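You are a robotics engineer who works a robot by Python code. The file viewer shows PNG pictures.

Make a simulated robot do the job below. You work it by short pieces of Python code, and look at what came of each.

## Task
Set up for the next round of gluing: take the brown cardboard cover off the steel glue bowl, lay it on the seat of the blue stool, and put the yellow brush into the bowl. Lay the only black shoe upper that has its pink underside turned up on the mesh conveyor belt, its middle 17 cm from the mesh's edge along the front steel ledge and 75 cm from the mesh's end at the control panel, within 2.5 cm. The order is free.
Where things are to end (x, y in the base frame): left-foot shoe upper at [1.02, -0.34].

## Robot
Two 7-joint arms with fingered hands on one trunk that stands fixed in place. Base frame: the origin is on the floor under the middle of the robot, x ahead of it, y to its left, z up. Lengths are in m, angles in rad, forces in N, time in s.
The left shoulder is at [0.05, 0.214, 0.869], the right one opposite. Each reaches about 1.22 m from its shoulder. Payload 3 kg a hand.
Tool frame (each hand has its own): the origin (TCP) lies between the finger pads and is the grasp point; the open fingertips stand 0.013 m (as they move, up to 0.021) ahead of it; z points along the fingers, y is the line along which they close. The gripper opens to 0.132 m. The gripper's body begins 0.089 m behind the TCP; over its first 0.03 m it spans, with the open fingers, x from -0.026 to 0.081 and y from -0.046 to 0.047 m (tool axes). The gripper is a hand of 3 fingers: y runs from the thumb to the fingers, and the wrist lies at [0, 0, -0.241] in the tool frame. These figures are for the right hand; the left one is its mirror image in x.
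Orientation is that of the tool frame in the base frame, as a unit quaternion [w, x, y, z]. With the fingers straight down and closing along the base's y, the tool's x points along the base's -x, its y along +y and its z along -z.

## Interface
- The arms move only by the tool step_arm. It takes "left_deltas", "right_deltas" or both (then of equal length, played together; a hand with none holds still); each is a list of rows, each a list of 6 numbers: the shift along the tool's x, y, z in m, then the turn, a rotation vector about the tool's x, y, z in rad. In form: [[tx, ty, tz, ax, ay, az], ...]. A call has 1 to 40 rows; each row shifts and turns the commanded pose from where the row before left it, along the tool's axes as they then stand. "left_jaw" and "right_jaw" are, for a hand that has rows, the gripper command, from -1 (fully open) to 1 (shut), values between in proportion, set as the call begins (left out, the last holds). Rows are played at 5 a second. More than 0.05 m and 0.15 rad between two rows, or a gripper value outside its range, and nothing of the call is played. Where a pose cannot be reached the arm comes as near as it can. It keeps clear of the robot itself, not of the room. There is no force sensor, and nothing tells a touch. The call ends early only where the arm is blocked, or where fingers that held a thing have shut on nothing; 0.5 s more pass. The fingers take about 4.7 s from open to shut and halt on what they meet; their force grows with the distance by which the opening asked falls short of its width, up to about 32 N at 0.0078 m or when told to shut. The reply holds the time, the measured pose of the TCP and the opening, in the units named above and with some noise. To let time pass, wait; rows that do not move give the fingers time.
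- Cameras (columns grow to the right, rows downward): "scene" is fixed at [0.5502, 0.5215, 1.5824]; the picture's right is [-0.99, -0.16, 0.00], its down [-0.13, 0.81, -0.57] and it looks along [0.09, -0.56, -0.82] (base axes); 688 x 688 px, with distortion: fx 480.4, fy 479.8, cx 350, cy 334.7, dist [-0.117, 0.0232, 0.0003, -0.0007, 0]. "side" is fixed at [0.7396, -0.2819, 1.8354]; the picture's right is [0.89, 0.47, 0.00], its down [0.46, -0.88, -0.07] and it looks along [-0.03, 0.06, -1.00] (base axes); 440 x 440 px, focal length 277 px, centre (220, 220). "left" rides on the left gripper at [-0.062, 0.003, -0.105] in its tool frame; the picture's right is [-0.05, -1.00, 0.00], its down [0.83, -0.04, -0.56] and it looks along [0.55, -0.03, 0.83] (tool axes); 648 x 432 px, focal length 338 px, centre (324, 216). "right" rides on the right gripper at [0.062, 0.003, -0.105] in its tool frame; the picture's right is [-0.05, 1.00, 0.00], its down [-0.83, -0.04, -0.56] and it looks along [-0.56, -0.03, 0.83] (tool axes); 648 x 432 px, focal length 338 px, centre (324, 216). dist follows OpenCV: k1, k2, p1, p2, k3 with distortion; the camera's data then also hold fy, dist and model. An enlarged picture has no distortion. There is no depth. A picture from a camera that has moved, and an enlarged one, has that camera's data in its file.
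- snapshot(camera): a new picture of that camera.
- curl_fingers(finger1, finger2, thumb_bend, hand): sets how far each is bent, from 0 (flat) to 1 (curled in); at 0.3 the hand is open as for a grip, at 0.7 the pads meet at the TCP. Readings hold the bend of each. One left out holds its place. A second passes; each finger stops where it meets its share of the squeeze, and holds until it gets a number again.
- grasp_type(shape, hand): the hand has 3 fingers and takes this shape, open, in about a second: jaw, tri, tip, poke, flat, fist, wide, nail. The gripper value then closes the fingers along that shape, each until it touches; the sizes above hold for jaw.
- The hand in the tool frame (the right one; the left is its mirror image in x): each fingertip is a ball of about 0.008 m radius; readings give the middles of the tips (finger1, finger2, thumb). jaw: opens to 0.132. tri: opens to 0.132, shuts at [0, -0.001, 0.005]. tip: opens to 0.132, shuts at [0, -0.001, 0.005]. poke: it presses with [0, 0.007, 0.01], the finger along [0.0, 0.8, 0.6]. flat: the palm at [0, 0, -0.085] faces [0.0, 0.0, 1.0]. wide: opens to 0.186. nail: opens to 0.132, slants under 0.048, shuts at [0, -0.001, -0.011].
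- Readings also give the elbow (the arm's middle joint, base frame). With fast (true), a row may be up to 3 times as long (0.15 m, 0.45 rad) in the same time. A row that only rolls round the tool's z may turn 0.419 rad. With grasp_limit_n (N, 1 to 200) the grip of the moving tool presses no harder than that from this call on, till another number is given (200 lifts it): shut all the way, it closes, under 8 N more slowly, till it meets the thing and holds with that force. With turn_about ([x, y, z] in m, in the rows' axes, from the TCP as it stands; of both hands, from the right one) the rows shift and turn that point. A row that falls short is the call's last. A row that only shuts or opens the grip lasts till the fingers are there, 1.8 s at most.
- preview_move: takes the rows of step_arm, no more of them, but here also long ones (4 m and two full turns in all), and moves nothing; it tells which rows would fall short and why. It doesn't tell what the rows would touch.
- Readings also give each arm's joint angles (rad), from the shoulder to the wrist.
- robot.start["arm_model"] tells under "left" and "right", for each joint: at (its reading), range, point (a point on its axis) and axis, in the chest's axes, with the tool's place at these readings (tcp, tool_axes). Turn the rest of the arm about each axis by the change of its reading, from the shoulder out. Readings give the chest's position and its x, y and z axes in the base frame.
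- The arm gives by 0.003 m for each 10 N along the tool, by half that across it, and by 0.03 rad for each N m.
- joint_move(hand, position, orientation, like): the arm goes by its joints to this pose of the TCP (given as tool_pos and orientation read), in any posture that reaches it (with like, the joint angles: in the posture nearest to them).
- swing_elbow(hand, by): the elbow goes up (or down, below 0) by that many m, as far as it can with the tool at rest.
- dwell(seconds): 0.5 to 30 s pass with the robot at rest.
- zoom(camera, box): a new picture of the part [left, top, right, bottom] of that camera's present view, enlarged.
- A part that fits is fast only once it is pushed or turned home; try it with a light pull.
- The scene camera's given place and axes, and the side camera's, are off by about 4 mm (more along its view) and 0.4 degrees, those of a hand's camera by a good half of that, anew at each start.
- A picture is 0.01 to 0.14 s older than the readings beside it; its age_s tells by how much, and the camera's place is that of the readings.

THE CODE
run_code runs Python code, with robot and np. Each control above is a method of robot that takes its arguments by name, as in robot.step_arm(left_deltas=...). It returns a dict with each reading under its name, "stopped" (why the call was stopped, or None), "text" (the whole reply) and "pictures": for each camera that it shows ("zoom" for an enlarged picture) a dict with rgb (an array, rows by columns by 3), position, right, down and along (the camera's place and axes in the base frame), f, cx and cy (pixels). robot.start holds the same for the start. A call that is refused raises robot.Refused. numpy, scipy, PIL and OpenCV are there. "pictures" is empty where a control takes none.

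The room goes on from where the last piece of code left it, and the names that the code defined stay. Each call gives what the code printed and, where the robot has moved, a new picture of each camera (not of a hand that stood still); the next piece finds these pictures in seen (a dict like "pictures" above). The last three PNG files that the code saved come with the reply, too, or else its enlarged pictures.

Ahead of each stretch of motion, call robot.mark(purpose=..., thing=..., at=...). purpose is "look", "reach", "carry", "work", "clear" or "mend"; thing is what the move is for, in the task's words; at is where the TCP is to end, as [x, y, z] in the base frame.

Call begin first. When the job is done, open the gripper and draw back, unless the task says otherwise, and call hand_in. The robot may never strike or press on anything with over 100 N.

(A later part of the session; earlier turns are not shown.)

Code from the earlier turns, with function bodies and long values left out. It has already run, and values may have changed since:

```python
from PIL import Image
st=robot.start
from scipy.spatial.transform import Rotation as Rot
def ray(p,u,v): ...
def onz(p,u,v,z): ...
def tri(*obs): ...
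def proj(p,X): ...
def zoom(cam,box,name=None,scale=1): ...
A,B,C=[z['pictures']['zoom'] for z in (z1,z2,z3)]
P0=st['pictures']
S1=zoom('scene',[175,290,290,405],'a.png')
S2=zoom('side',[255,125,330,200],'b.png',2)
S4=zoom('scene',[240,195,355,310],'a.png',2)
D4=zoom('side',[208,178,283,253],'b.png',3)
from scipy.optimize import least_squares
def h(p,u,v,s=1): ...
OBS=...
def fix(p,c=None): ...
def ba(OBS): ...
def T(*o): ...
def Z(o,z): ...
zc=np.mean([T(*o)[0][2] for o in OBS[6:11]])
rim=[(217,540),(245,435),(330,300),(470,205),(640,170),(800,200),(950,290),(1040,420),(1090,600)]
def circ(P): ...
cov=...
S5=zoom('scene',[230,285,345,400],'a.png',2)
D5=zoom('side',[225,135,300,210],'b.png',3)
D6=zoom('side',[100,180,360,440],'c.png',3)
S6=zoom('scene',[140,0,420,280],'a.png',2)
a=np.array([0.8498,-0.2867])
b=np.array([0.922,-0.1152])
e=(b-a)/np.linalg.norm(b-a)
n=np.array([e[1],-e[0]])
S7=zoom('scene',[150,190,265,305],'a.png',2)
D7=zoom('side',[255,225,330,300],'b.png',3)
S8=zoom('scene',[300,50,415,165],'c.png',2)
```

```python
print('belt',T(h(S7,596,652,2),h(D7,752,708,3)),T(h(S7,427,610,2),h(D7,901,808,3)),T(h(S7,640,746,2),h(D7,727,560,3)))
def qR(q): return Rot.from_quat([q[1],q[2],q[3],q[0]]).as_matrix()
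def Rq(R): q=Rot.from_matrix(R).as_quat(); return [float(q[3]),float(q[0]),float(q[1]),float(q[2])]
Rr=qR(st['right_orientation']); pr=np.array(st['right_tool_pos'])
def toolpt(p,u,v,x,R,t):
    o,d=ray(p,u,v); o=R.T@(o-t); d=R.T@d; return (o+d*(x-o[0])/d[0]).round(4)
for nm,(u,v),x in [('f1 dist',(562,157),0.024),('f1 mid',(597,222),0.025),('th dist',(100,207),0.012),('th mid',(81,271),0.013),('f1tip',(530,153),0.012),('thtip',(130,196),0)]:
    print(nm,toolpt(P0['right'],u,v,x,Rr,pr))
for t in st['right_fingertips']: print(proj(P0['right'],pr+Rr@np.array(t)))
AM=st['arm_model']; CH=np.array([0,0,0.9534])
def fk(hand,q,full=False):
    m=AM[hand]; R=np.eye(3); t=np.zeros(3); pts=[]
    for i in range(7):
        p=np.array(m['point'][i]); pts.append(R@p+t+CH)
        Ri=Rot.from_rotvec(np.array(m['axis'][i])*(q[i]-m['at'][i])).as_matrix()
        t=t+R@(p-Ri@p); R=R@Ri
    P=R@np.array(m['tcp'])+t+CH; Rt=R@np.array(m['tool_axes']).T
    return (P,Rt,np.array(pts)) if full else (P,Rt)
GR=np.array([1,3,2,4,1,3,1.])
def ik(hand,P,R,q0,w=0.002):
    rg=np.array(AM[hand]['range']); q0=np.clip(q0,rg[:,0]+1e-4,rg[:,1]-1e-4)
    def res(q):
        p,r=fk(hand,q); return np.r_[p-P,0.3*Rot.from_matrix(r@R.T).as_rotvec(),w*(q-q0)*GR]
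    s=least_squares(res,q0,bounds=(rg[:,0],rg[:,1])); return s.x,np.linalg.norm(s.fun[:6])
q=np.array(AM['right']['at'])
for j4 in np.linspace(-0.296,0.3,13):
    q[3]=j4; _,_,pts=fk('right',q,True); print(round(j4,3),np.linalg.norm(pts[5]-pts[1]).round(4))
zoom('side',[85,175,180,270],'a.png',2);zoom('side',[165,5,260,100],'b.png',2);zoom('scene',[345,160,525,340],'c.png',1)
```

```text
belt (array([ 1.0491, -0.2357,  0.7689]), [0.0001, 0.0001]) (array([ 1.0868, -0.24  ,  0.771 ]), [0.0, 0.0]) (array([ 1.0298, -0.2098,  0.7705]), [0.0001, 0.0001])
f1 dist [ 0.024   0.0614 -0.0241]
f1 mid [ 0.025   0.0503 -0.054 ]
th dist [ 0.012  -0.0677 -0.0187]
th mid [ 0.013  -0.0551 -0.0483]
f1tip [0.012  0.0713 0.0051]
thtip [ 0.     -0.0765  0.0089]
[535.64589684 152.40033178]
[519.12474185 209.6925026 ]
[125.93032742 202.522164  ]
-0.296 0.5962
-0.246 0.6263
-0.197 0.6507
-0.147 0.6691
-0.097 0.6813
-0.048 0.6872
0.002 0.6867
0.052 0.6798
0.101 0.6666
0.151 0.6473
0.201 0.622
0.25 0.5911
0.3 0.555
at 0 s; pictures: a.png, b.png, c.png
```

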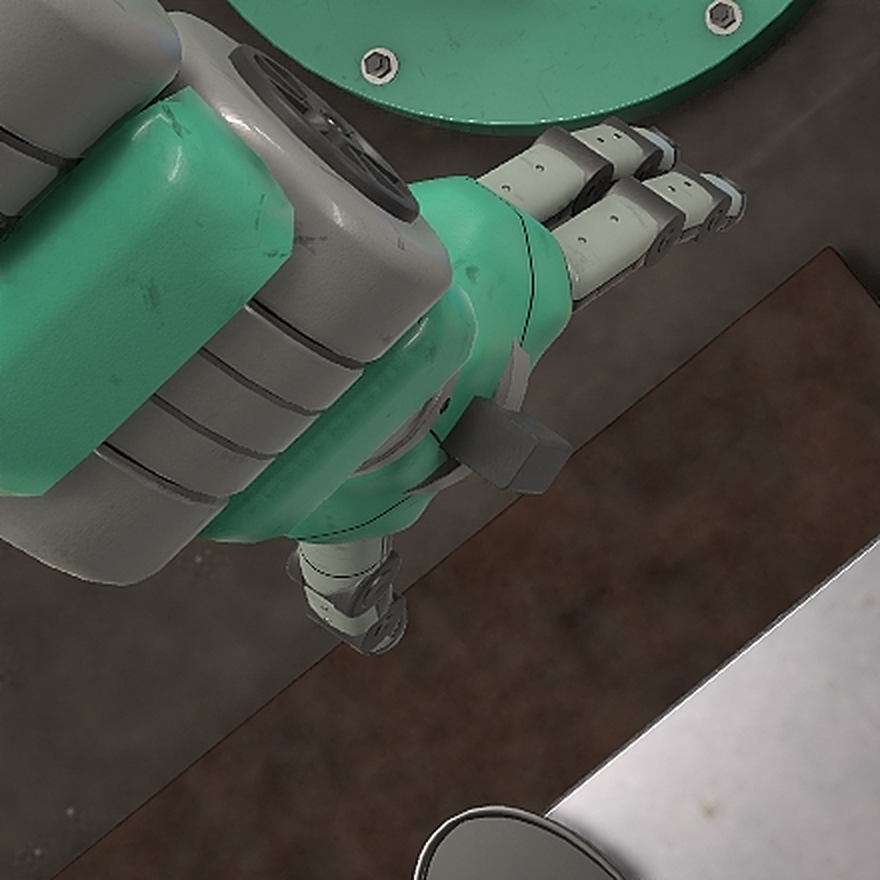

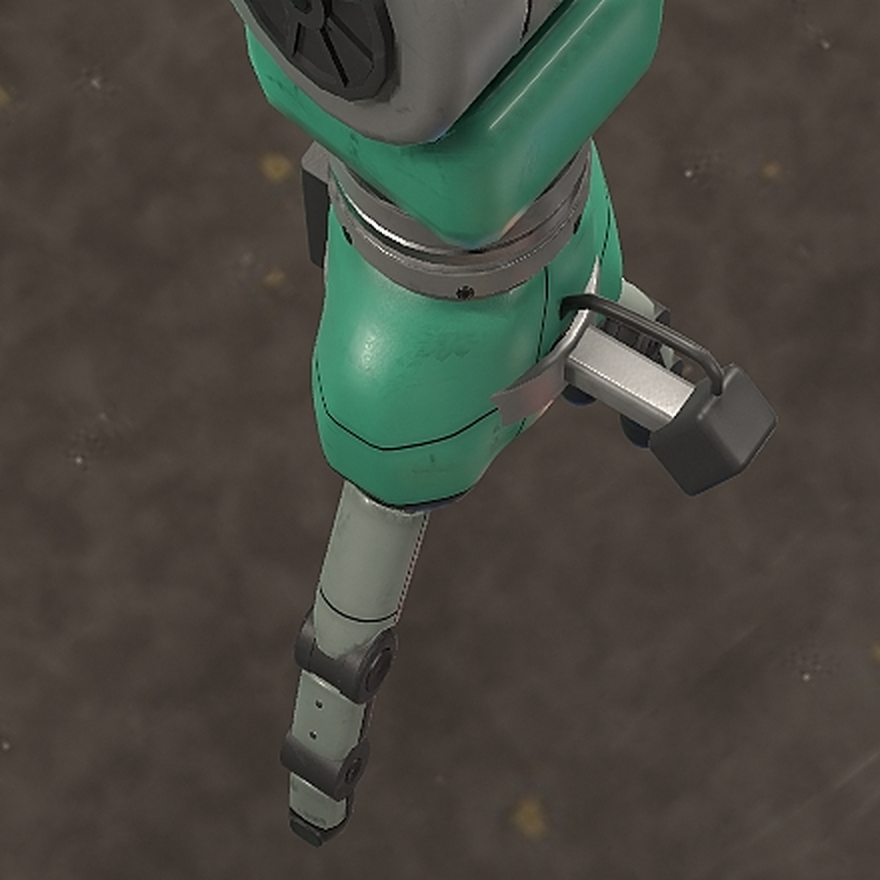

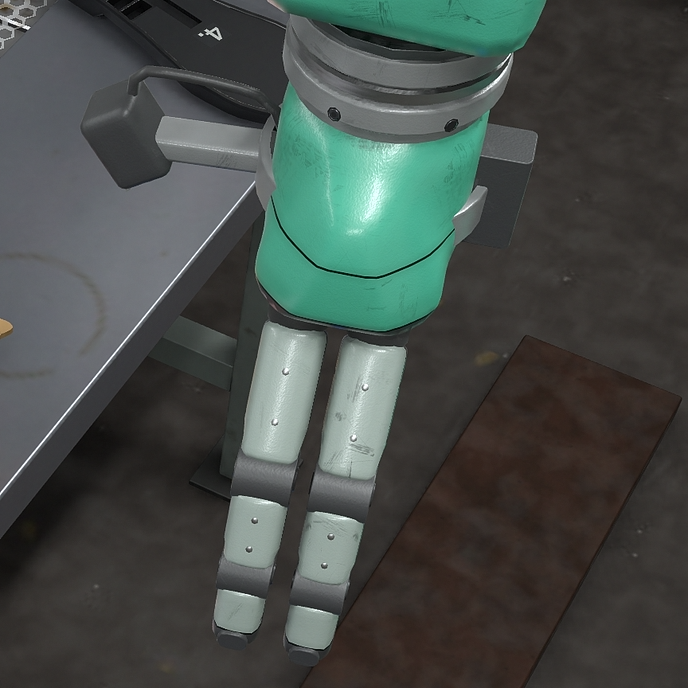

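```python
from scipy.interpolate import CubicSpline, PchipInterpolator
from scipy.spatial.transform import RotationSpline
def azv(a): a=np.radians(a); return np.array([np.cos(a),np.sin(a),0.])
def RZ(a): return Rot.from_euler('z',a,degrees=True).as_matrix()
def lean(az,tilt):
    # fingers point down and toward azimuth az; closing axis level, y = az+90
    t=np.radians(tilt); z=azv(az)*np.sin(t)+np.array([0,0,-np.cos(t)]); y=azv(az+90)
    return np.array([np.cross(y,z),y,z]).T
Bc=np.array([0.7744,-0.1595,0]); U=azv(51.5); V=azv(-38.5)
CMD={'p':np.array(AM['right']['tcp'])+CH,'R':Rot.from_matrix(np.array(AM['right']['tool_axes']).T).as_matrix()}
def path(wps,v=0.04,w=0.11,start=None,ease=True):
    p0,R0=start if start else (CMD['p'],CMD['R'])
    Ps=np.array([p0]+[np.array(x[0],float) for x in wps]); Rs=[R0]+[x[1] for x in wps]
    d=[max(np.linalg.norm(Ps[i+1]-Ps[i])/v,Rot.from_matrix(Rs[i].T@Rs[i+1]).magnitude()/w,1e-3) for i in range(len(wps))]
    s=np.r_[0,np.cumsum(d)]
    fp=PchipInterpolator(s,Ps); rv=PchipInterpolator(s,np.array([Rot.from_matrix(R0.T@r).as_rotvec() for r in Rs]))
    n=int(np.ceil(s[-1]))+(2 if ease else 0)
    while True:
        wt=np.ones(n)
        if ease and n>3: wt[0]=wt[-1]=0.35; wt[1]=wt[-2]=0.7
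        ts=np.cumsum(wt)/wt.sum()*s[-1]
        poses=[(fp(t),R0@Rot.from_rotvec(rv(t)).as_matrix()) for t in ts]
        rows=[];p,R=p0,R0
        for P,Q in poses:
            rows.append([float(x) for x in np.r_[R.T@(P-p),Rot.from_matrix(R.T@Q).as_rotvec()]]);p,R=P,Q
        r=np.array(rows)
        if np.linalg.norm(r[:,:3],axis=1).max()<0.049 and np.linalg.norm(r[:,3:],axis=1).max()<0.148: return rows,poses
        n+=1
def show(r):
    global LAST; LAST=r
    print('stopped',r['stopped'],'t',r['time_s'])
    for k in ['right_tool_pos','right_gripper_width','right_fingertips','right_joint angles','right_elbow']: print(k,r[k])
    print('err',(np.array(r['right_tool_pos'])-CMD['p']).round(4),Rot.from_matrix(qR(r['right_orientation'])@CMD['R'].T).as_rotvec().round(3))
def go(wps,v=0.04,w=0.11,ease=True,**kw):
    rows,poses=path(wps,v,w,ease=ease)
    r=robot.step_arm(right_deltas=rows,**kw); CMD['p'],CMD['R']=poses[-1]; show(r); return r
def prev(wps):
    rows=[];p,R=CMD['p'],CMD['R']
    for P,Q in wps:
        P=np.array(P,float); rows.append([float(x) for x in np.r_[R.T@(P-p),Rot.from_matrix(R.T@Q).as_rotvec()]]);p,R=P,Q
    print(robot.preview_move(right_deltas=rows)['text'])
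Pc=Bc-0.008*U+0.022*V+[0,0,0.845]
keys=[('pre',Pc+[0,0,0.06],lean(51.5,18)),('cover',Pc,lean(51.5,18)),('lift',Pc+[-0.01,0,0.05],lean(51.5,18)),('mid',[0.58,-0.0,0.88],lean(45,18)),('mid2',[0.51,0.09,0.65],lean(40,18)),('stool',[0.507,0.1,0.475],lean(40,18)),('up',[0.55,0.05,0.85],lean(60,20)),('prebrush',[0.75,-0.015,0.85],lean(72.5,24)),('brush',[0.757,-0.005,0.792],lean(72.5,24)),('l',[0.74,-0.05,0.92],lean(55,20)),('bowl',[0.73,-0.18,0.845],lean(25,0))]
q=np.array(AM['right']['at'])
for nme,P,R in keys:
    q,er=ik('right',np.array(P),R,q); pts=fk('right',q,True)[2]; print(nme,q.round(2),round(er,4),'elbow',pts[3].round(2),'wrist',pts[5].round(2),np.linalg.norm(pts[5]-pts[1]).round(3))
prev([(P,R) for _,P,R in keys])
```

```text
pre [ 0.19  0.35 -0.07  0.09  0.33  0.52 -2.5 ] 0.0001 elbow [ 0.48 -0.25  1.2 ] wrist [ 0.74 -0.24  1.13] 0.671
cover [ 0.19  0.38 -0.08  0.09  0.32  0.49 -2.52] 0.0 elbow [ 0.49 -0.25  1.16] wrist [ 0.74 -0.24  1.07] 0.671
lift [ 0.2   0.34 -0.08  0.12  0.35  0.49 -2.52] 0.0 elbow [ 0.48 -0.25  1.21] wrist [ 0.73 -0.24  1.12] 0.661
mid [-0.14  0.22 -0.1   0.39  0.51  0.22 -2.43] 0.0001 elbow [ 0.41 -0.1   1.34] wrist [ 0.53 -0.05  1.11] 0.484
mid2 [-0.36  0.4  -0.08  0.37  0.61  0.07 -2.34] 0.0 elbow [ 0.45 -0.01  1.14] wrist [0.45 0.04 0.88] 0.509
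stool [-0.62  0.54  0.07  0.23  0.23  0.11 -2.  ] 0.0001 elbow [0.41 0.01 0.96] wrist [0.45 0.05 0.7 ] 0.609
up [-0.47  0.25  0.15  0.39  0.04  0.2  -2.42] 0.0 elbow [ 0.42 -0.11  1.31] wrist [ 0.51 -0.02  1.08] 0.478
prebrush [-0.21  0.36  0.09  0.13  0.31  0.47 -2.83] 0.0001 elbow [ 0.48 -0.16  1.18] wrist [ 0.72 -0.11  1.07] 0.659
brush [-0.21  0.41  0.08  0.08  0.35  0.47 -2.81] 0.0 elbow [ 0.49 -0.15  1.11] wrist [ 0.73 -0.1   1.01] 0.673
l [-0.19  0.29  0.07  0.19  0.18  0.43 -2.49] 0.0 elbow [ 0.46 -0.17  1.26] wrist [ 0.69 -0.12  1.15] 0.631
bowl [-0.11  0.36  0.05  0.12 -0.05  0.53 -1.99] 0.0 elbow [ 0.49 -0.18  1.19] wrist [ 0.73 -0.18  1.09] 0.661
every row is in reach
right fingertips at the last pose, as now bent (base frame): [[0.688, -0.118, 0.84], [0.71, -0.108, 0.84], [0.762, -0.248, 0.842]]
at 0 s; pictures: scene, side
```

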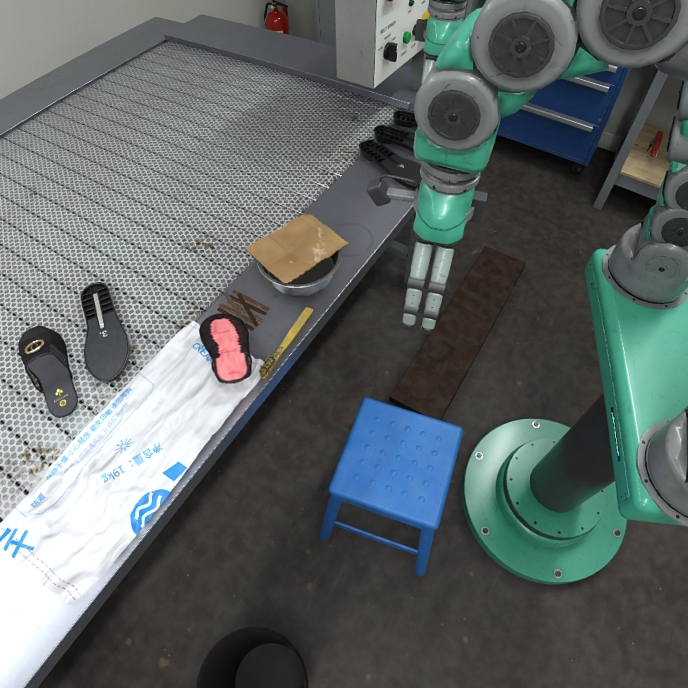

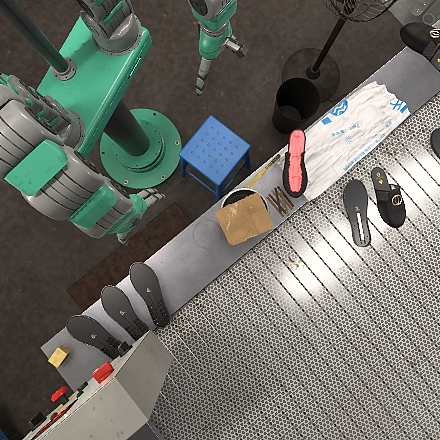

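```python
pre=Pc+[0,0,0.055]
rows,poses=path([(pre+[-0.04,-0.02,0.07],lean(43,15)),(pre,lean(51.5,17))])
N=len(rows)
pl=np.array(AM['left']['tcp'])+CH; Rl=Rot.from_matrix(np.array(AM['left']['tool_axes']).T).as_matrix()
wt=np.ones(N); wt[0]=wt[-1]=.35; wt[1]=wt[-2]=.7; ts=np.cumsum(wt)/wt.sum()
lrows=[];p,R=pl,Rl
for t in ts:
    P=pl+(np.array([0.38,0.40,1.12])-pl)*t; Q=RZ(35*t)@Rl
    lrows.append([float(x) for x in np.r_[R.T@(P-p),Rot.from_matrix(R.T@Q).as_rotvec()]]);p,R=P,Q
pv=robot.preview_move(right_deltas=rows,left_deltas=lrows)['text']; print(N,pv)
if pv.startswith('every row'):
    robot.mark(purpose='reach',thing='brown cardboard cover',at=Pc.round(3).tolist())
    r=robot.grasp_type(shape='wide',hand='right'); show(r)
    r=robot.step_arm(right_deltas=rows,left_deltas=lrows,right_jaw=1-2*0.158/0.186); CMD['p'],CMD['R']=poses[-1]; show(r); print(r['left_tool_pos'])
```

```text
13 every row is in reach
left fingertips at the last pose, as now bent (base frame): [[0.356, 0.471, 1.115], [0.334, 0.459, 1.115], [0.416, 0.334, 1.116]]
right fingertips at the last pose, as now bent (base frame): [[0.722, -0.141, 0.892], [0.737, -0.123, 0.899], [0.846, -0.225, 0.896]]
stopped None t 0.9
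right_tool_pos [0.537, -0.3282, 1.1252]
right_gripper_width 0.1855
right_fingertips [[0.0116, 0.1024, -0.0122], [-0.0119, 0.1023, -0.0112], [-0.0005, -0.1008, -0.0149]]
right_joint angles [0.363, 0.089, -0.087, 0.309, 0.169, 0.545, -1.761]
right_elbow [0.3037, -0.2547, 1.4609]
err [-0.0004  0.001  -0.0003] [-0.     0.001 -0.   ]
stopped None t 3.9
right_tool_pos [0.7877, -0.1797, 0.9016]
right_gripper_width 0.1568
right_fingertips [[0.0117, 0.0867, -0.0034], [-0.0124, 0.087, -0.003], [0.0008, -0.0879, -0.0041]]
right_joint angles [-0.005, 0.295, 0.049, 0.239, 0.199, 0.38, -2.615]
right_elbow [0.5058, -0.2417, 1.2798]
err [ 0.0011 -0.0002  0.0016] [-0.001  0.002 -0.001]
[0.3806, 0.4007, 1.1202]
at 4 s; pictures: scene, right, left, side
```

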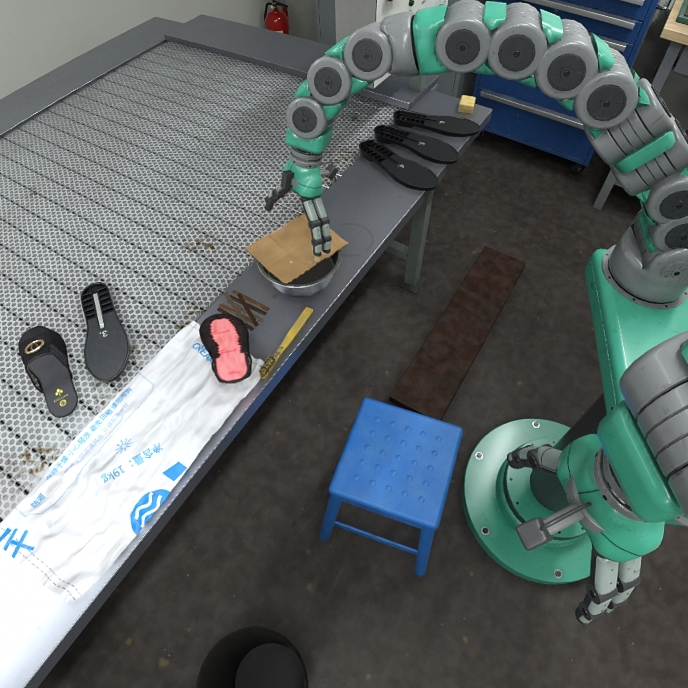

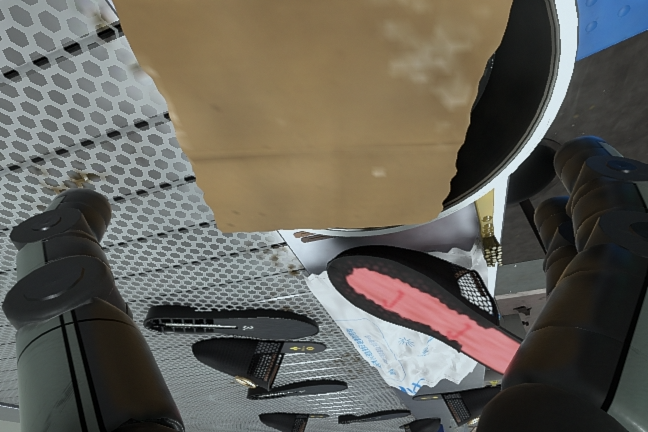

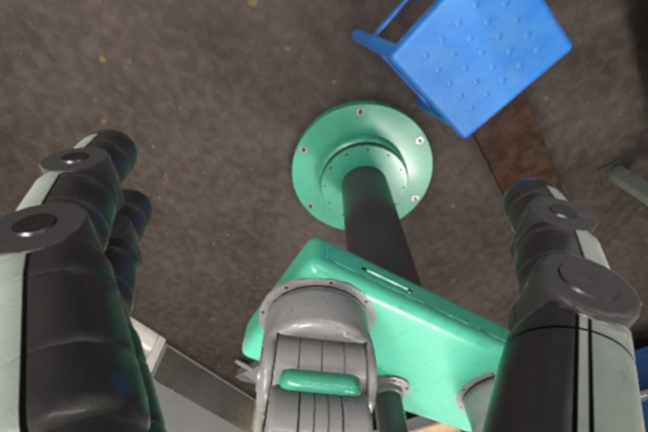

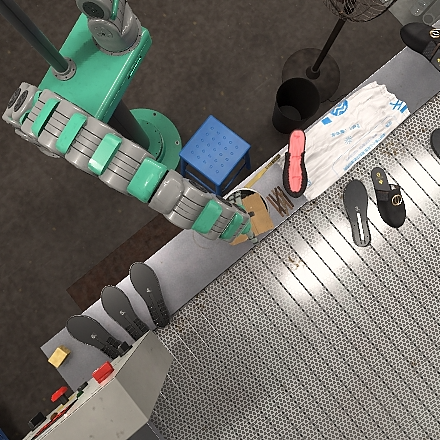

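```python
H1=seen['right']; H1['cam']='right'
print(T(h(S4,621,808,2),h(D4,755,518,3),h(H1,379,173)), Z(h(H1,379,173),0.8524))
def uv(P): d=np.array(P)-Bc; return np.array([d@U,d@V,P[2]]).round(4)
for r in [(113,5),(150,75),(175,135),(195,180),(218,230),(510,10),(480,85),(468,130),(455,175),(440,215)]: print('edge',uv(Z(h(H1,*r),0.8524)))
for r in [(557,10),(560,60),(548,115),(510,170)]: print('rim in',uv(Z(h(H1,*r),0.849)))
for t in LAST['right_fingertips']: print(uv(np.array(LAST['right_tool_pos'])+qR(LAST['right_orientation'])@t))
H2=zoom('right',[310,225,550,385],'a.png',2); H2['cam']='right'
zoom('scene',[240,160,380,300],'b.png',1)
```

```text
(array([ 0.7859, -0.1339,  0.8534]), [0.0008, 0.0009, 0.0015]) [ 0.788  -0.1326  0.8524]
edge [-0.0571  0.0937  0.8524]
edge [-0.0314  0.0921  0.8524]
edge [-0.0014  0.0935  0.8524]
edge [0.0286 0.0942 0.8524]
edge [0.0738 0.0947 0.8524]
edge [-0.048  -0.047   0.8524]
edge [-0.0192 -0.0452  0.8524]
edge [ 0.0039 -0.0465  0.8524]
edge [ 0.0336 -0.0478  0.8524]
edge [ 0.0678 -0.047   0.8524]
rim in [-0.0458 -0.0663  0.849 ]
rim in [-0.0266 -0.0766  0.849 ]
rim in [ 1.00e-04 -8.39e-02  8.49e-01]
rim in [ 0.035  -0.0791  0.849 ]
[-0.0196 -0.0637  0.9015]
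[ 0.0036 -0.064   0.9081]
[-0.0096  0.1109  0.9052]
at 4 s; pictures: a.png, b.png
```

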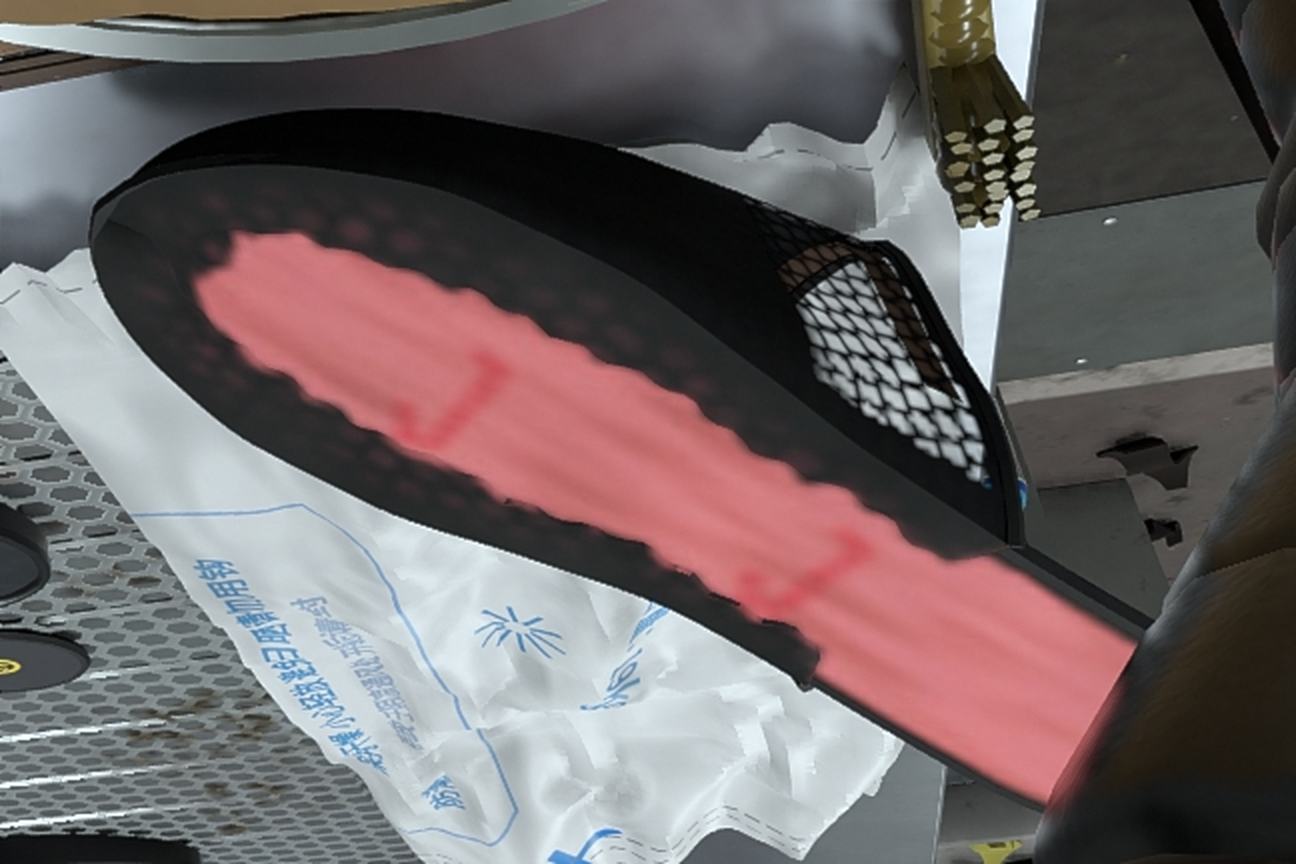

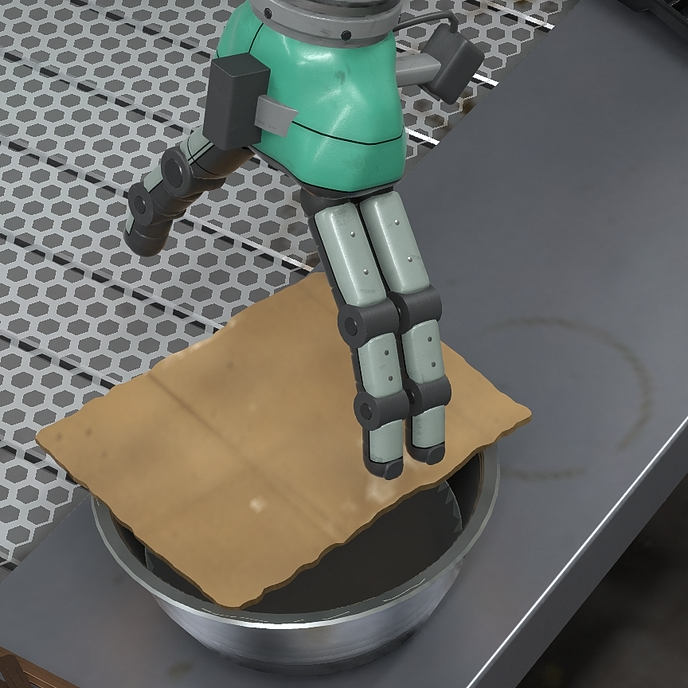

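```python
def pv(P,R,via=[]):
    rows=[];p,Q0=CMD['p'],CMD['R']
    for P_,Q in via+[(P,R)]:
        P_=np.array(P_,float); rows.append([float(x) for x in np.r_[Q0.T@(P_-p),Rot.from_matrix(Q0.T@Q).as_rotvec()]]);p,Q0=P_,Q
    return robot.preview_move(right_deltas=rows)['text'].split('right fingertips')[0]
print('cover',pv(Pc,lean(51.5,0)))
print('stool',pv([0.507,0.1,0.475],lean(51.5,0),[([0.55,0.05,0.88],lean(51.5,0))]))
print('brush',pv([0.757,-0.005,0.792],lean(72.5,0)))
for t in (0,10,20,30): print('shoe',t,pv([0.865,0.07,0.83],lean(20,t)))
for t in (30,40,50,60): print('target',t,pv([1.02,-0.34,0.83],lean(-7,t)))
```

```text
cover every row is in reach

stool every row is in reach

brush every row is in reach

shoe 0 right hand would fall short: row 1 (row 1: the arm can't take that pose from this posture; short by 0.075 m and 0.175 rad; no clear posture reaches the last pose from here; it does with the tool turned by [0.087, -0.244, 0.0] rad about the base axes)

shoe 10 right hand would fall short: row 1 (row 1: the arm can't take that pose from this posture; short by 0.012 m and 0.017 rad; no clear posture reaches the last pose from here; it does with the tool turned by [0.227, -0.105, 0.035] rad about the base axes)

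shoe 20 every row is in reach

shoe 30 every row is in reach

target 30 right hand would fall short: row 1 (row 1: the arm can't take that pose from this posture; short by 0.041 m and 0.14 rad; no clear posture reaches the last pose from here; it does with the tool turned by [0.14, -0.209, 0.087] rad about the base axes)

target 40 every row is in reach

target 50 every row is in reach

target 60 every row is in reach
at 4 s; pictures: scene, side
```

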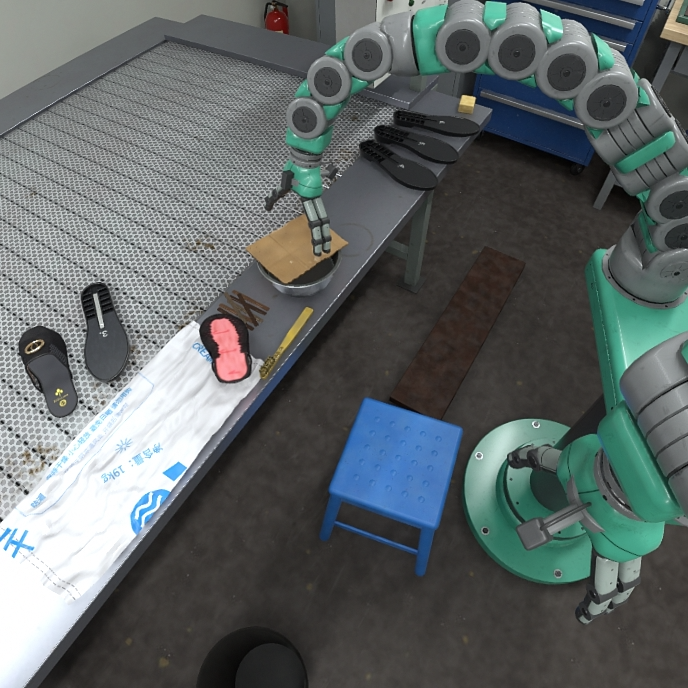

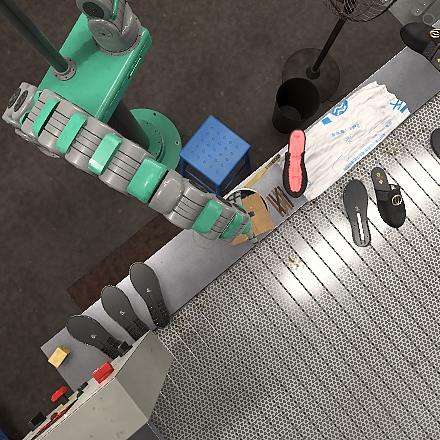

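```python
Rc=lean(51.5,0); Pg=Pc.copy(); Pg[2]=0.8425
go([(Pg+[0,0,0.028],Rc),(Pg,Rc)],v=0.012,w=0.09)
r=robot.step_arm(right_deltas=[[0]*6],right_jaw=1-2*0.12/0.186,grasp_limit_n=5); show(r)
zoom('scene',[240,180,380,320],'b.png',1)
```

```text
stopped None t 5.9
right_tool_pos [0.7863, -0.1804, 0.8425]
right_gripper_width 0.1566
right_fingertips [[0.0117, 0.0867, -0.0034], [-0.0124, 0.087, -0.003], [0.0008, -0.0879, -0.0041]]
right_joint angles [0.037, 0.367, -0.058, 0.157, 0.056, 0.469, -2.412]
right_elbow [0.5527, -0.1965, 1.2176]
err [-0.0003 -0.0009  0.    ] [ 0.002  0.001 -0.003]
stopped None t 7.0
right_tool_pos [0.786, -0.1804, 0.843]
right_gripper_width 0.143
right_fingertips [[0.0119, 0.0802, 0.0016], [-0.0122, 0.0799, 0.0021], [0.0002, -0.0811, 0.0003]]
right_joint angles [0.037, 0.367, -0.058, 0.157, 0.056, 0.469, -2.412]
right_elbow [0.5526, -0.1964, 1.2187]
err [-0.0006 -0.0009  0.0005] [ 0.    -0.    -0.003]
at 7 s; pictures: scene, right, side, b.png
```

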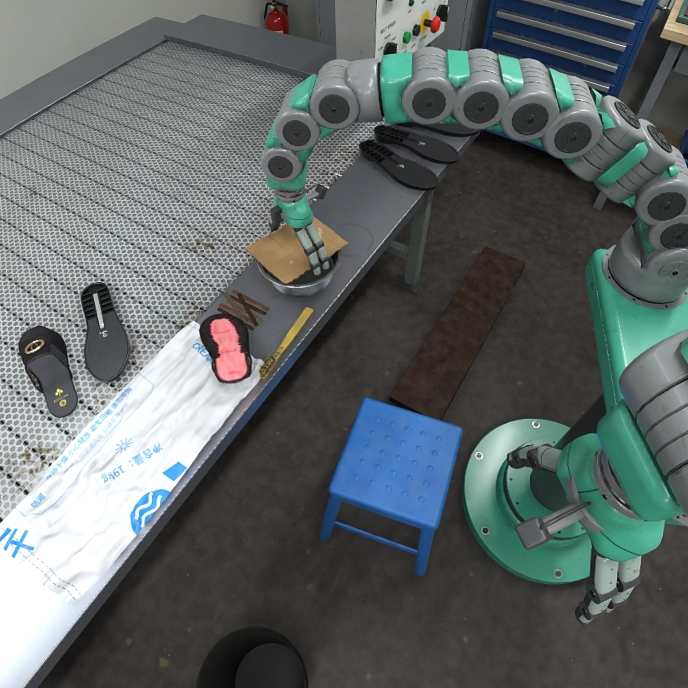

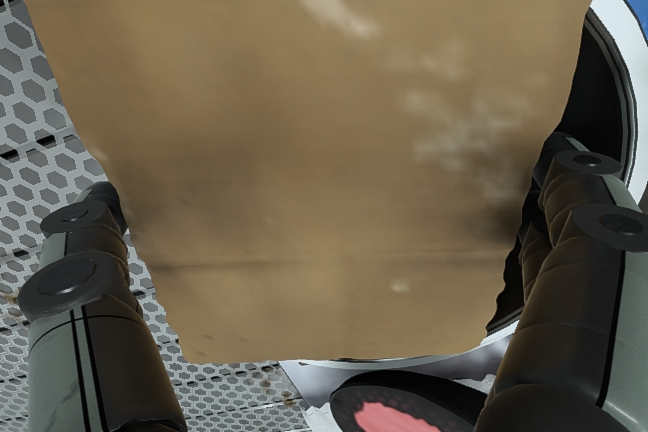

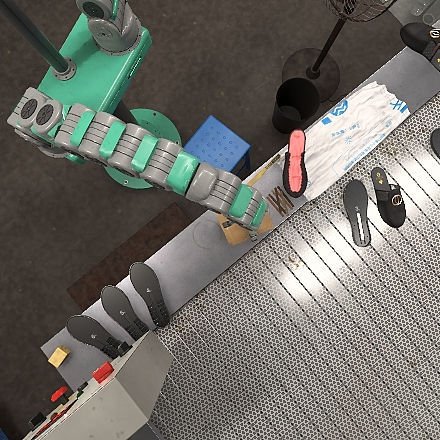

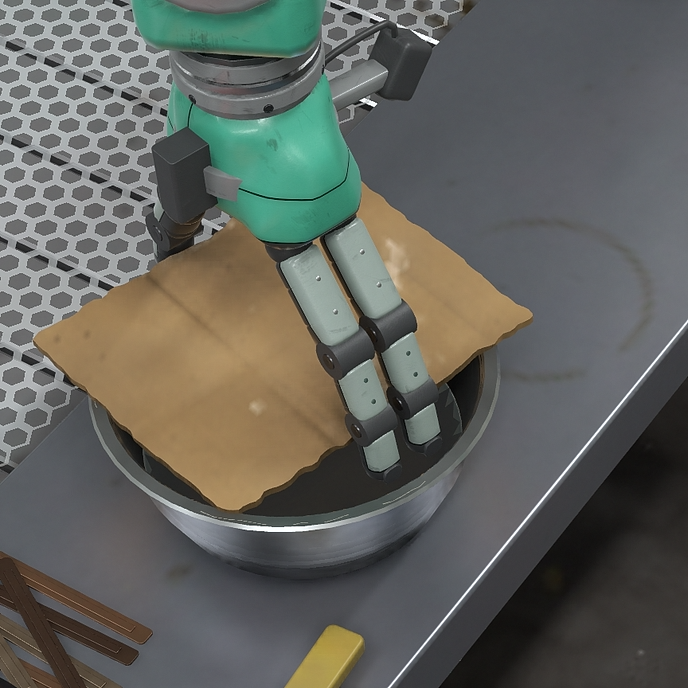

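```python
G0=seen['right']['rgb'].copy()
robot.mark(purpose='carry',thing='brown cardboard cover',at=[0.509,0.104,0.473])
go([(Pg+[-0.003,0.002,0.045],Rc)],v=0.012)
G1=robot.snapshot(camera='right')['pictures']['right']['rgb']
Image.fromarray(np.vstack([G0,G1])).save('a.png')
```

```text
stopped None t 8.7
right_tool_pos [0.7841, -0.1755, 0.8871]
right_gripper_width 0.1417
right_fingertips [[0.0122, 0.0793, 0.0032], [-0.0118, 0.0789, 0.0019], [0.0002, -0.0811, 0.0003]]
right_joint angles [0.037, 0.351, -0.058, 0.145, 0.059, 0.503, -2.407]
right_elbow [0.542, -0.1936, 1.2466]
err [ 0.0005  0.002  -0.0004] [-0.    -0.    -0.003]
at 9 s; pictures: scene, right, side, a.png
```

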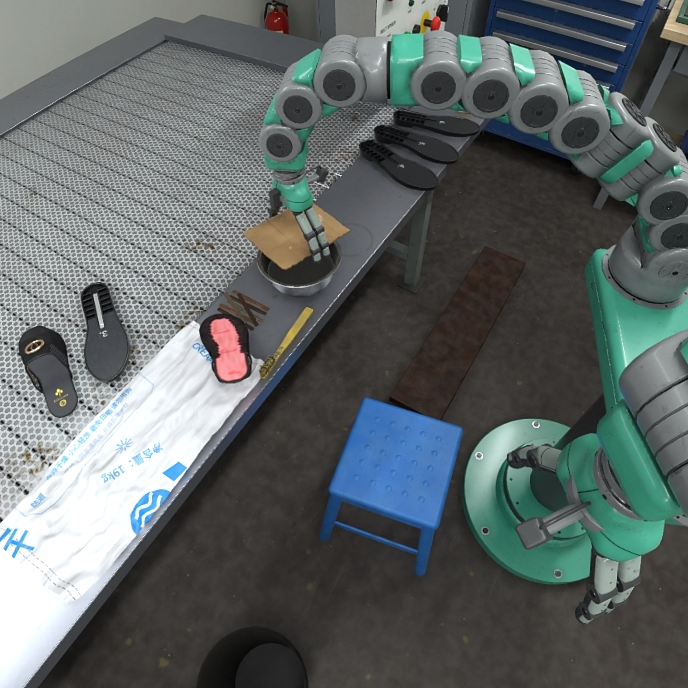

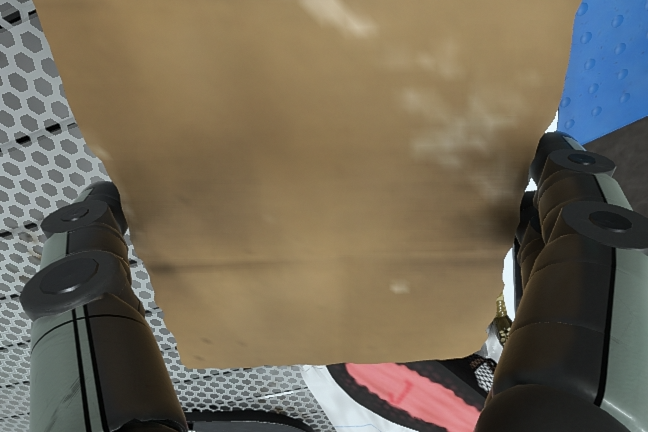

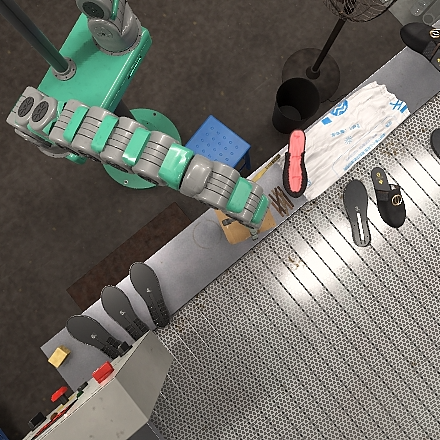

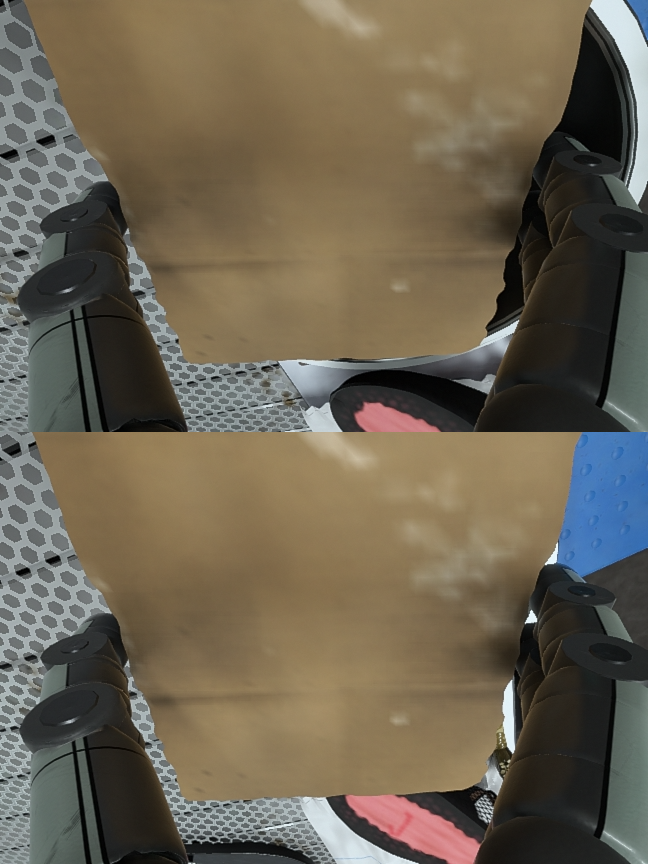

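```python
import time
r0=robot.snapshot(camera='right'); time.sleep(3); r1=robot.snapshot(camera='right')
print(r0['text'],r1['text'])
G2=r0['pictures']['right']['rgb'];G3=r1['pictures']['right']['rgb']
def cm(G):
    g=G.astype(int); m=(g[...,0]>g[...,2]+25)&(g[...,0]>90)
    return [int(m[y].sum()) for y in (5,40,80)],[int(np.where(m[:375,x])[0].max()) for x in (220,280)]
for G in (G0,G1,G2,G3): print(cm(G))
zoom('scene',[230,170,370,310],'b.png',1)
```

```text
taken taken
([564, 541, 516], [362, 359])
([544, 524, 502], [368, 365])
([544, 524, 502], [368, 365])
([544, 524, 502], [368, 365])
at 9 s; pictures: b.png
```

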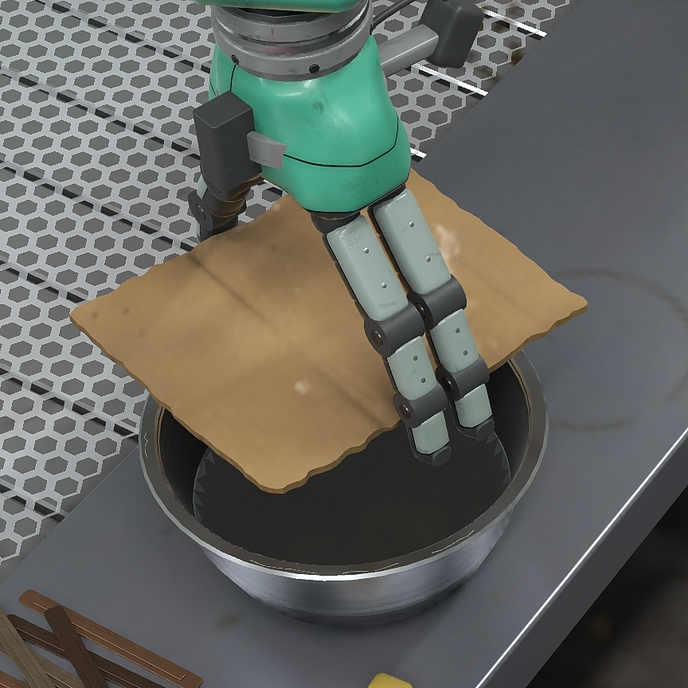

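```python
r=robot.dwell(seconds=1.0); show(r)
G4=robot.snapshot(camera='right')['pictures']['right']['rgb']; c4=cm(G4); print(c4)
Ps=np.array([0.507,0.103,0.52])
wps=[([0.66,-0.05,0.885],Rc),([0.54,0.07,0.81],lean(58,0)),([0.51,0.10,0.66],lean(68,0)),(Ps,lean(75,0))]
rows,poses=path(wps,v=0.038); t=robot.preview_move(right_deltas=rows)['text']; print(len(rows),t)
if abs(c4[0][0]-544)<=2 and t.startswith('every row'):
    go(wps,v=0.038)
```

```text
stopped None t 9.7
right_tool_pos [0.7841, -0.1756, 0.8874]
right_gripper_width 0.144
right_fingertips [[0.0125, 0.0788, 0.0027], [-0.0118, 0.0789, 0.0019], [0.0, -0.0803, 0.0003]]
right_joint angles [0.037, 0.351, -0.058, 0.145, 0.059, 0.503, -2.407]
right_elbow [0.542, -0.1936, 1.2466]
err [ 0.0005  0.0019 -0.0001] [-0.    -0.    -0.003]
([563, 540, 514], [360, 358])
20 every row is in reach
right fingertips at the last pose, as now bent (base frame): [[0.428, 0.112, 0.519], [0.434, 0.135, 0.519], [0.584, 0.082, 0.52]]
at 10 s; pictures: scene, side
```

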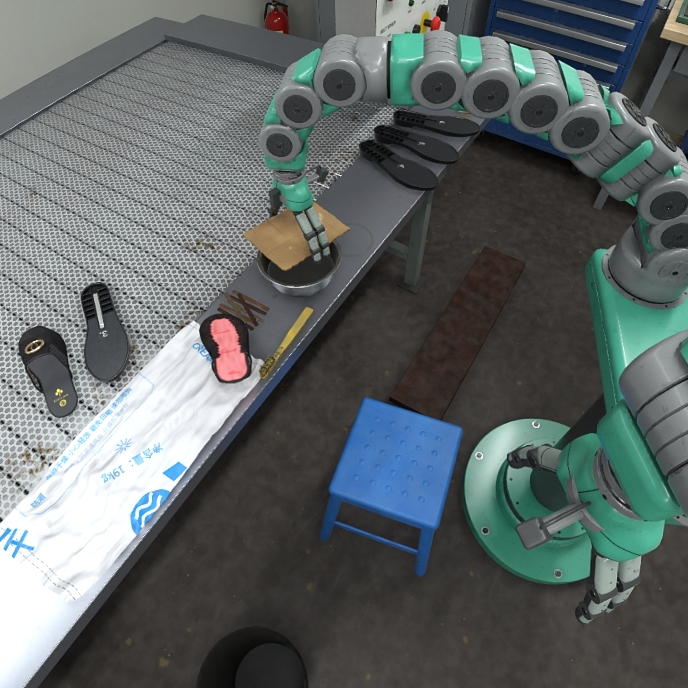

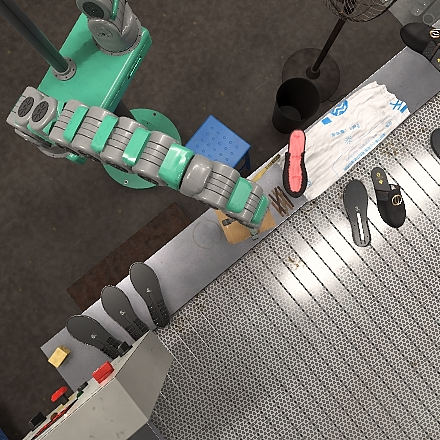

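```python
ims=[G4]
for i in range(3):
    r=robot.dwell(seconds=0.5)
    G=robot.snapshot(camera='right')['pictures']['right']['rgb']; ims.append(G); print(r['time_s'],r['right_gripper_width'],r['right_fingertips'],cm(G))
Image.fromarray(np.vstack([np.hstack(ims[:2]),np.hstack(ims[2:])])).save('a.png')
```

```text
10.2 0.144 [[0.0125, 0.0788, 0.0027], [-0.0118, 0.0789, 0.0019], [0.0, -0.0803, 0.0003]] ([562, 540, 514], [360, 358])
10.7 0.144 [[0.0125, 0.0788, 0.0027], [-0.0118, 0.0789, 0.0019], [0.0, -0.0803, 0.0003]] ([562, 540, 514], [360, 358])
11.2 0.1428 [[0.0125, 0.0788, 0.0027], [-0.0123, 0.0798, 0.0019], [0.0, -0.0803, 0.0003]] ([562, 539, 514], [359, 356])
at 11 s; pictures: scene, side, a.png
```

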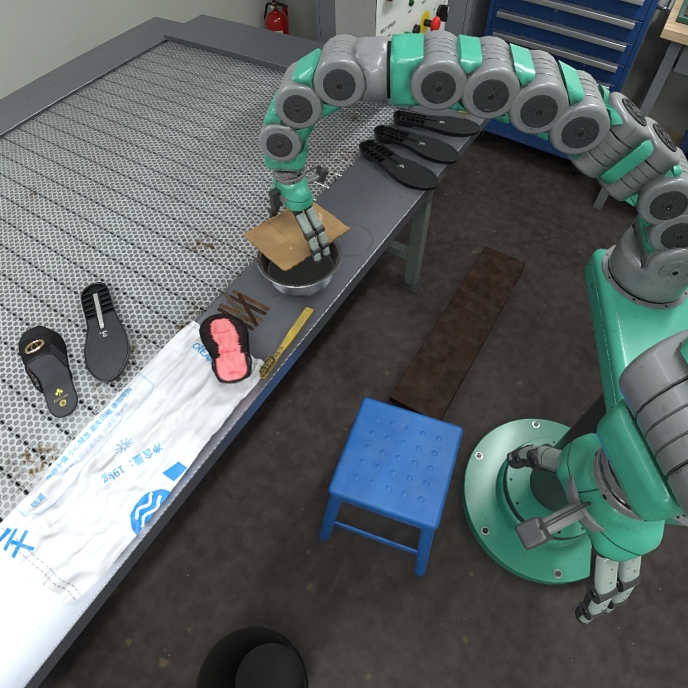

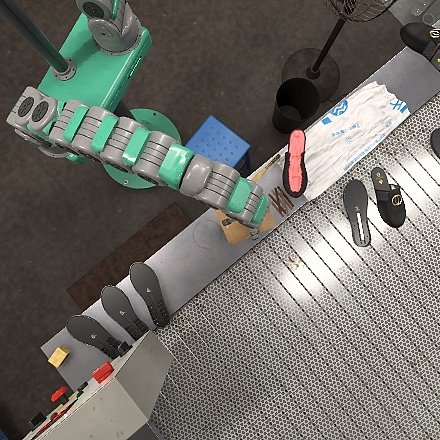

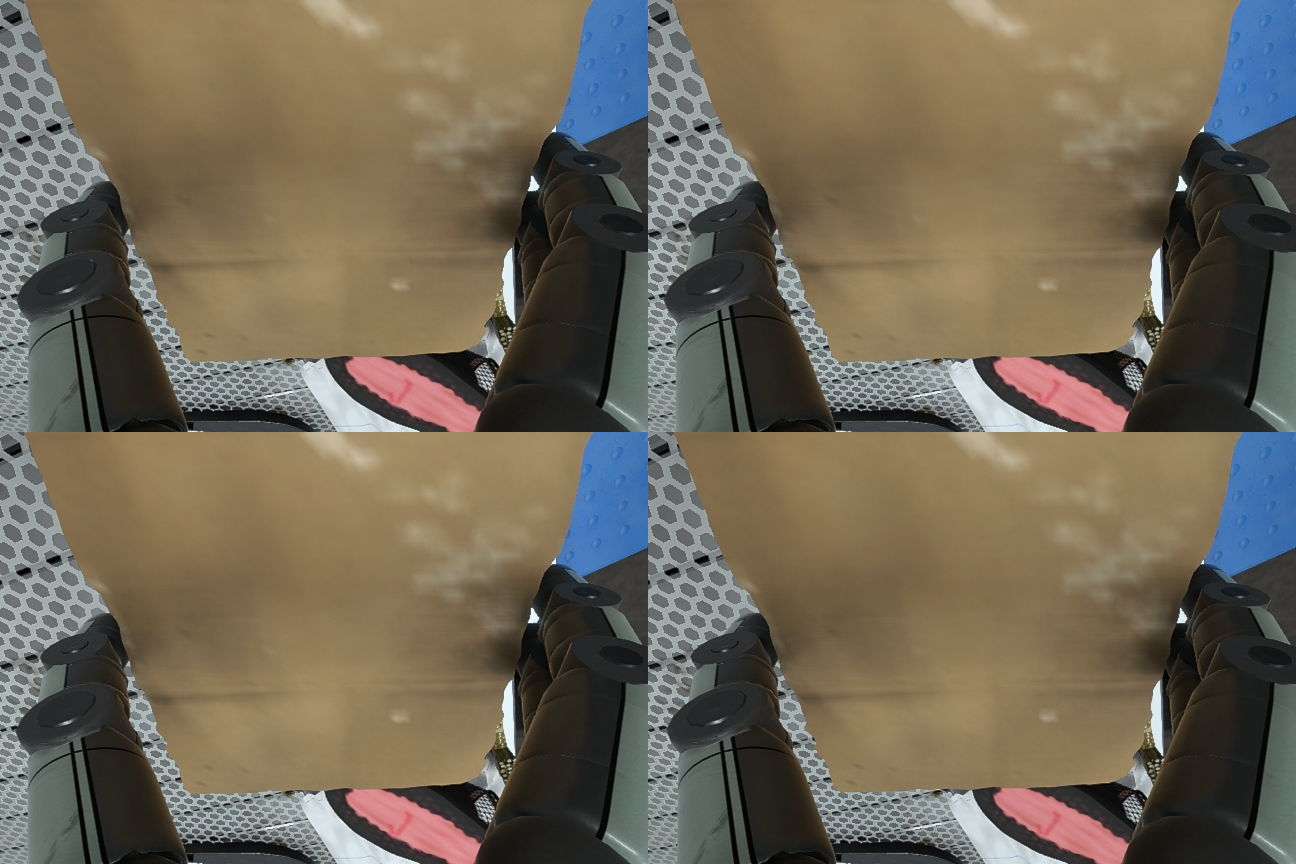

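```python
Rs=lean(73,0); Ps=np.array([0.507,0.103,0.475])
wps=[([0.65,-0.05,0.885],Rc),([0.54,0.07,0.81],lean(58,0)),([0.51,0.10,0.66],lean(67,0)),(Ps,Rs)]
rows,poses=path(wps,v=0.036); t=robot.preview_move(right_deltas=rows)['text']; print(len(rows),t)
if t.startswith('every row'):
    go(wps,v=0.036)
zoom('scene',[310,370,490,550],'b.png',1)
```

```text
22 every row is in reach
right fingertips at the last pose, as now bent (base frame): [[0.428, 0.114, 0.473], [0.434, 0.138, 0.473], [0.584, 0.079, 0.474]]
stopped None t 16.1
right_tool_pos [0.5091, 0.1043, 0.4755]
right_gripper_width 0.1408
right_fingertips [[0.0122, 0.0798, 0.0035], [-0.0123, 0.0798, 0.0019], [0.0, -0.0803, 0.0003]]
right_joint angles [-0.447, 0.456, -0.155, 0.372, 0.223, 0.096, -2.304]
right_elbow [0.4557, 0.075, 1.0044]
err [0.0021 0.0013 0.0005] [-0.    -0.    -0.004]
at 16 s; pictures: scene, right, side, b.png
```

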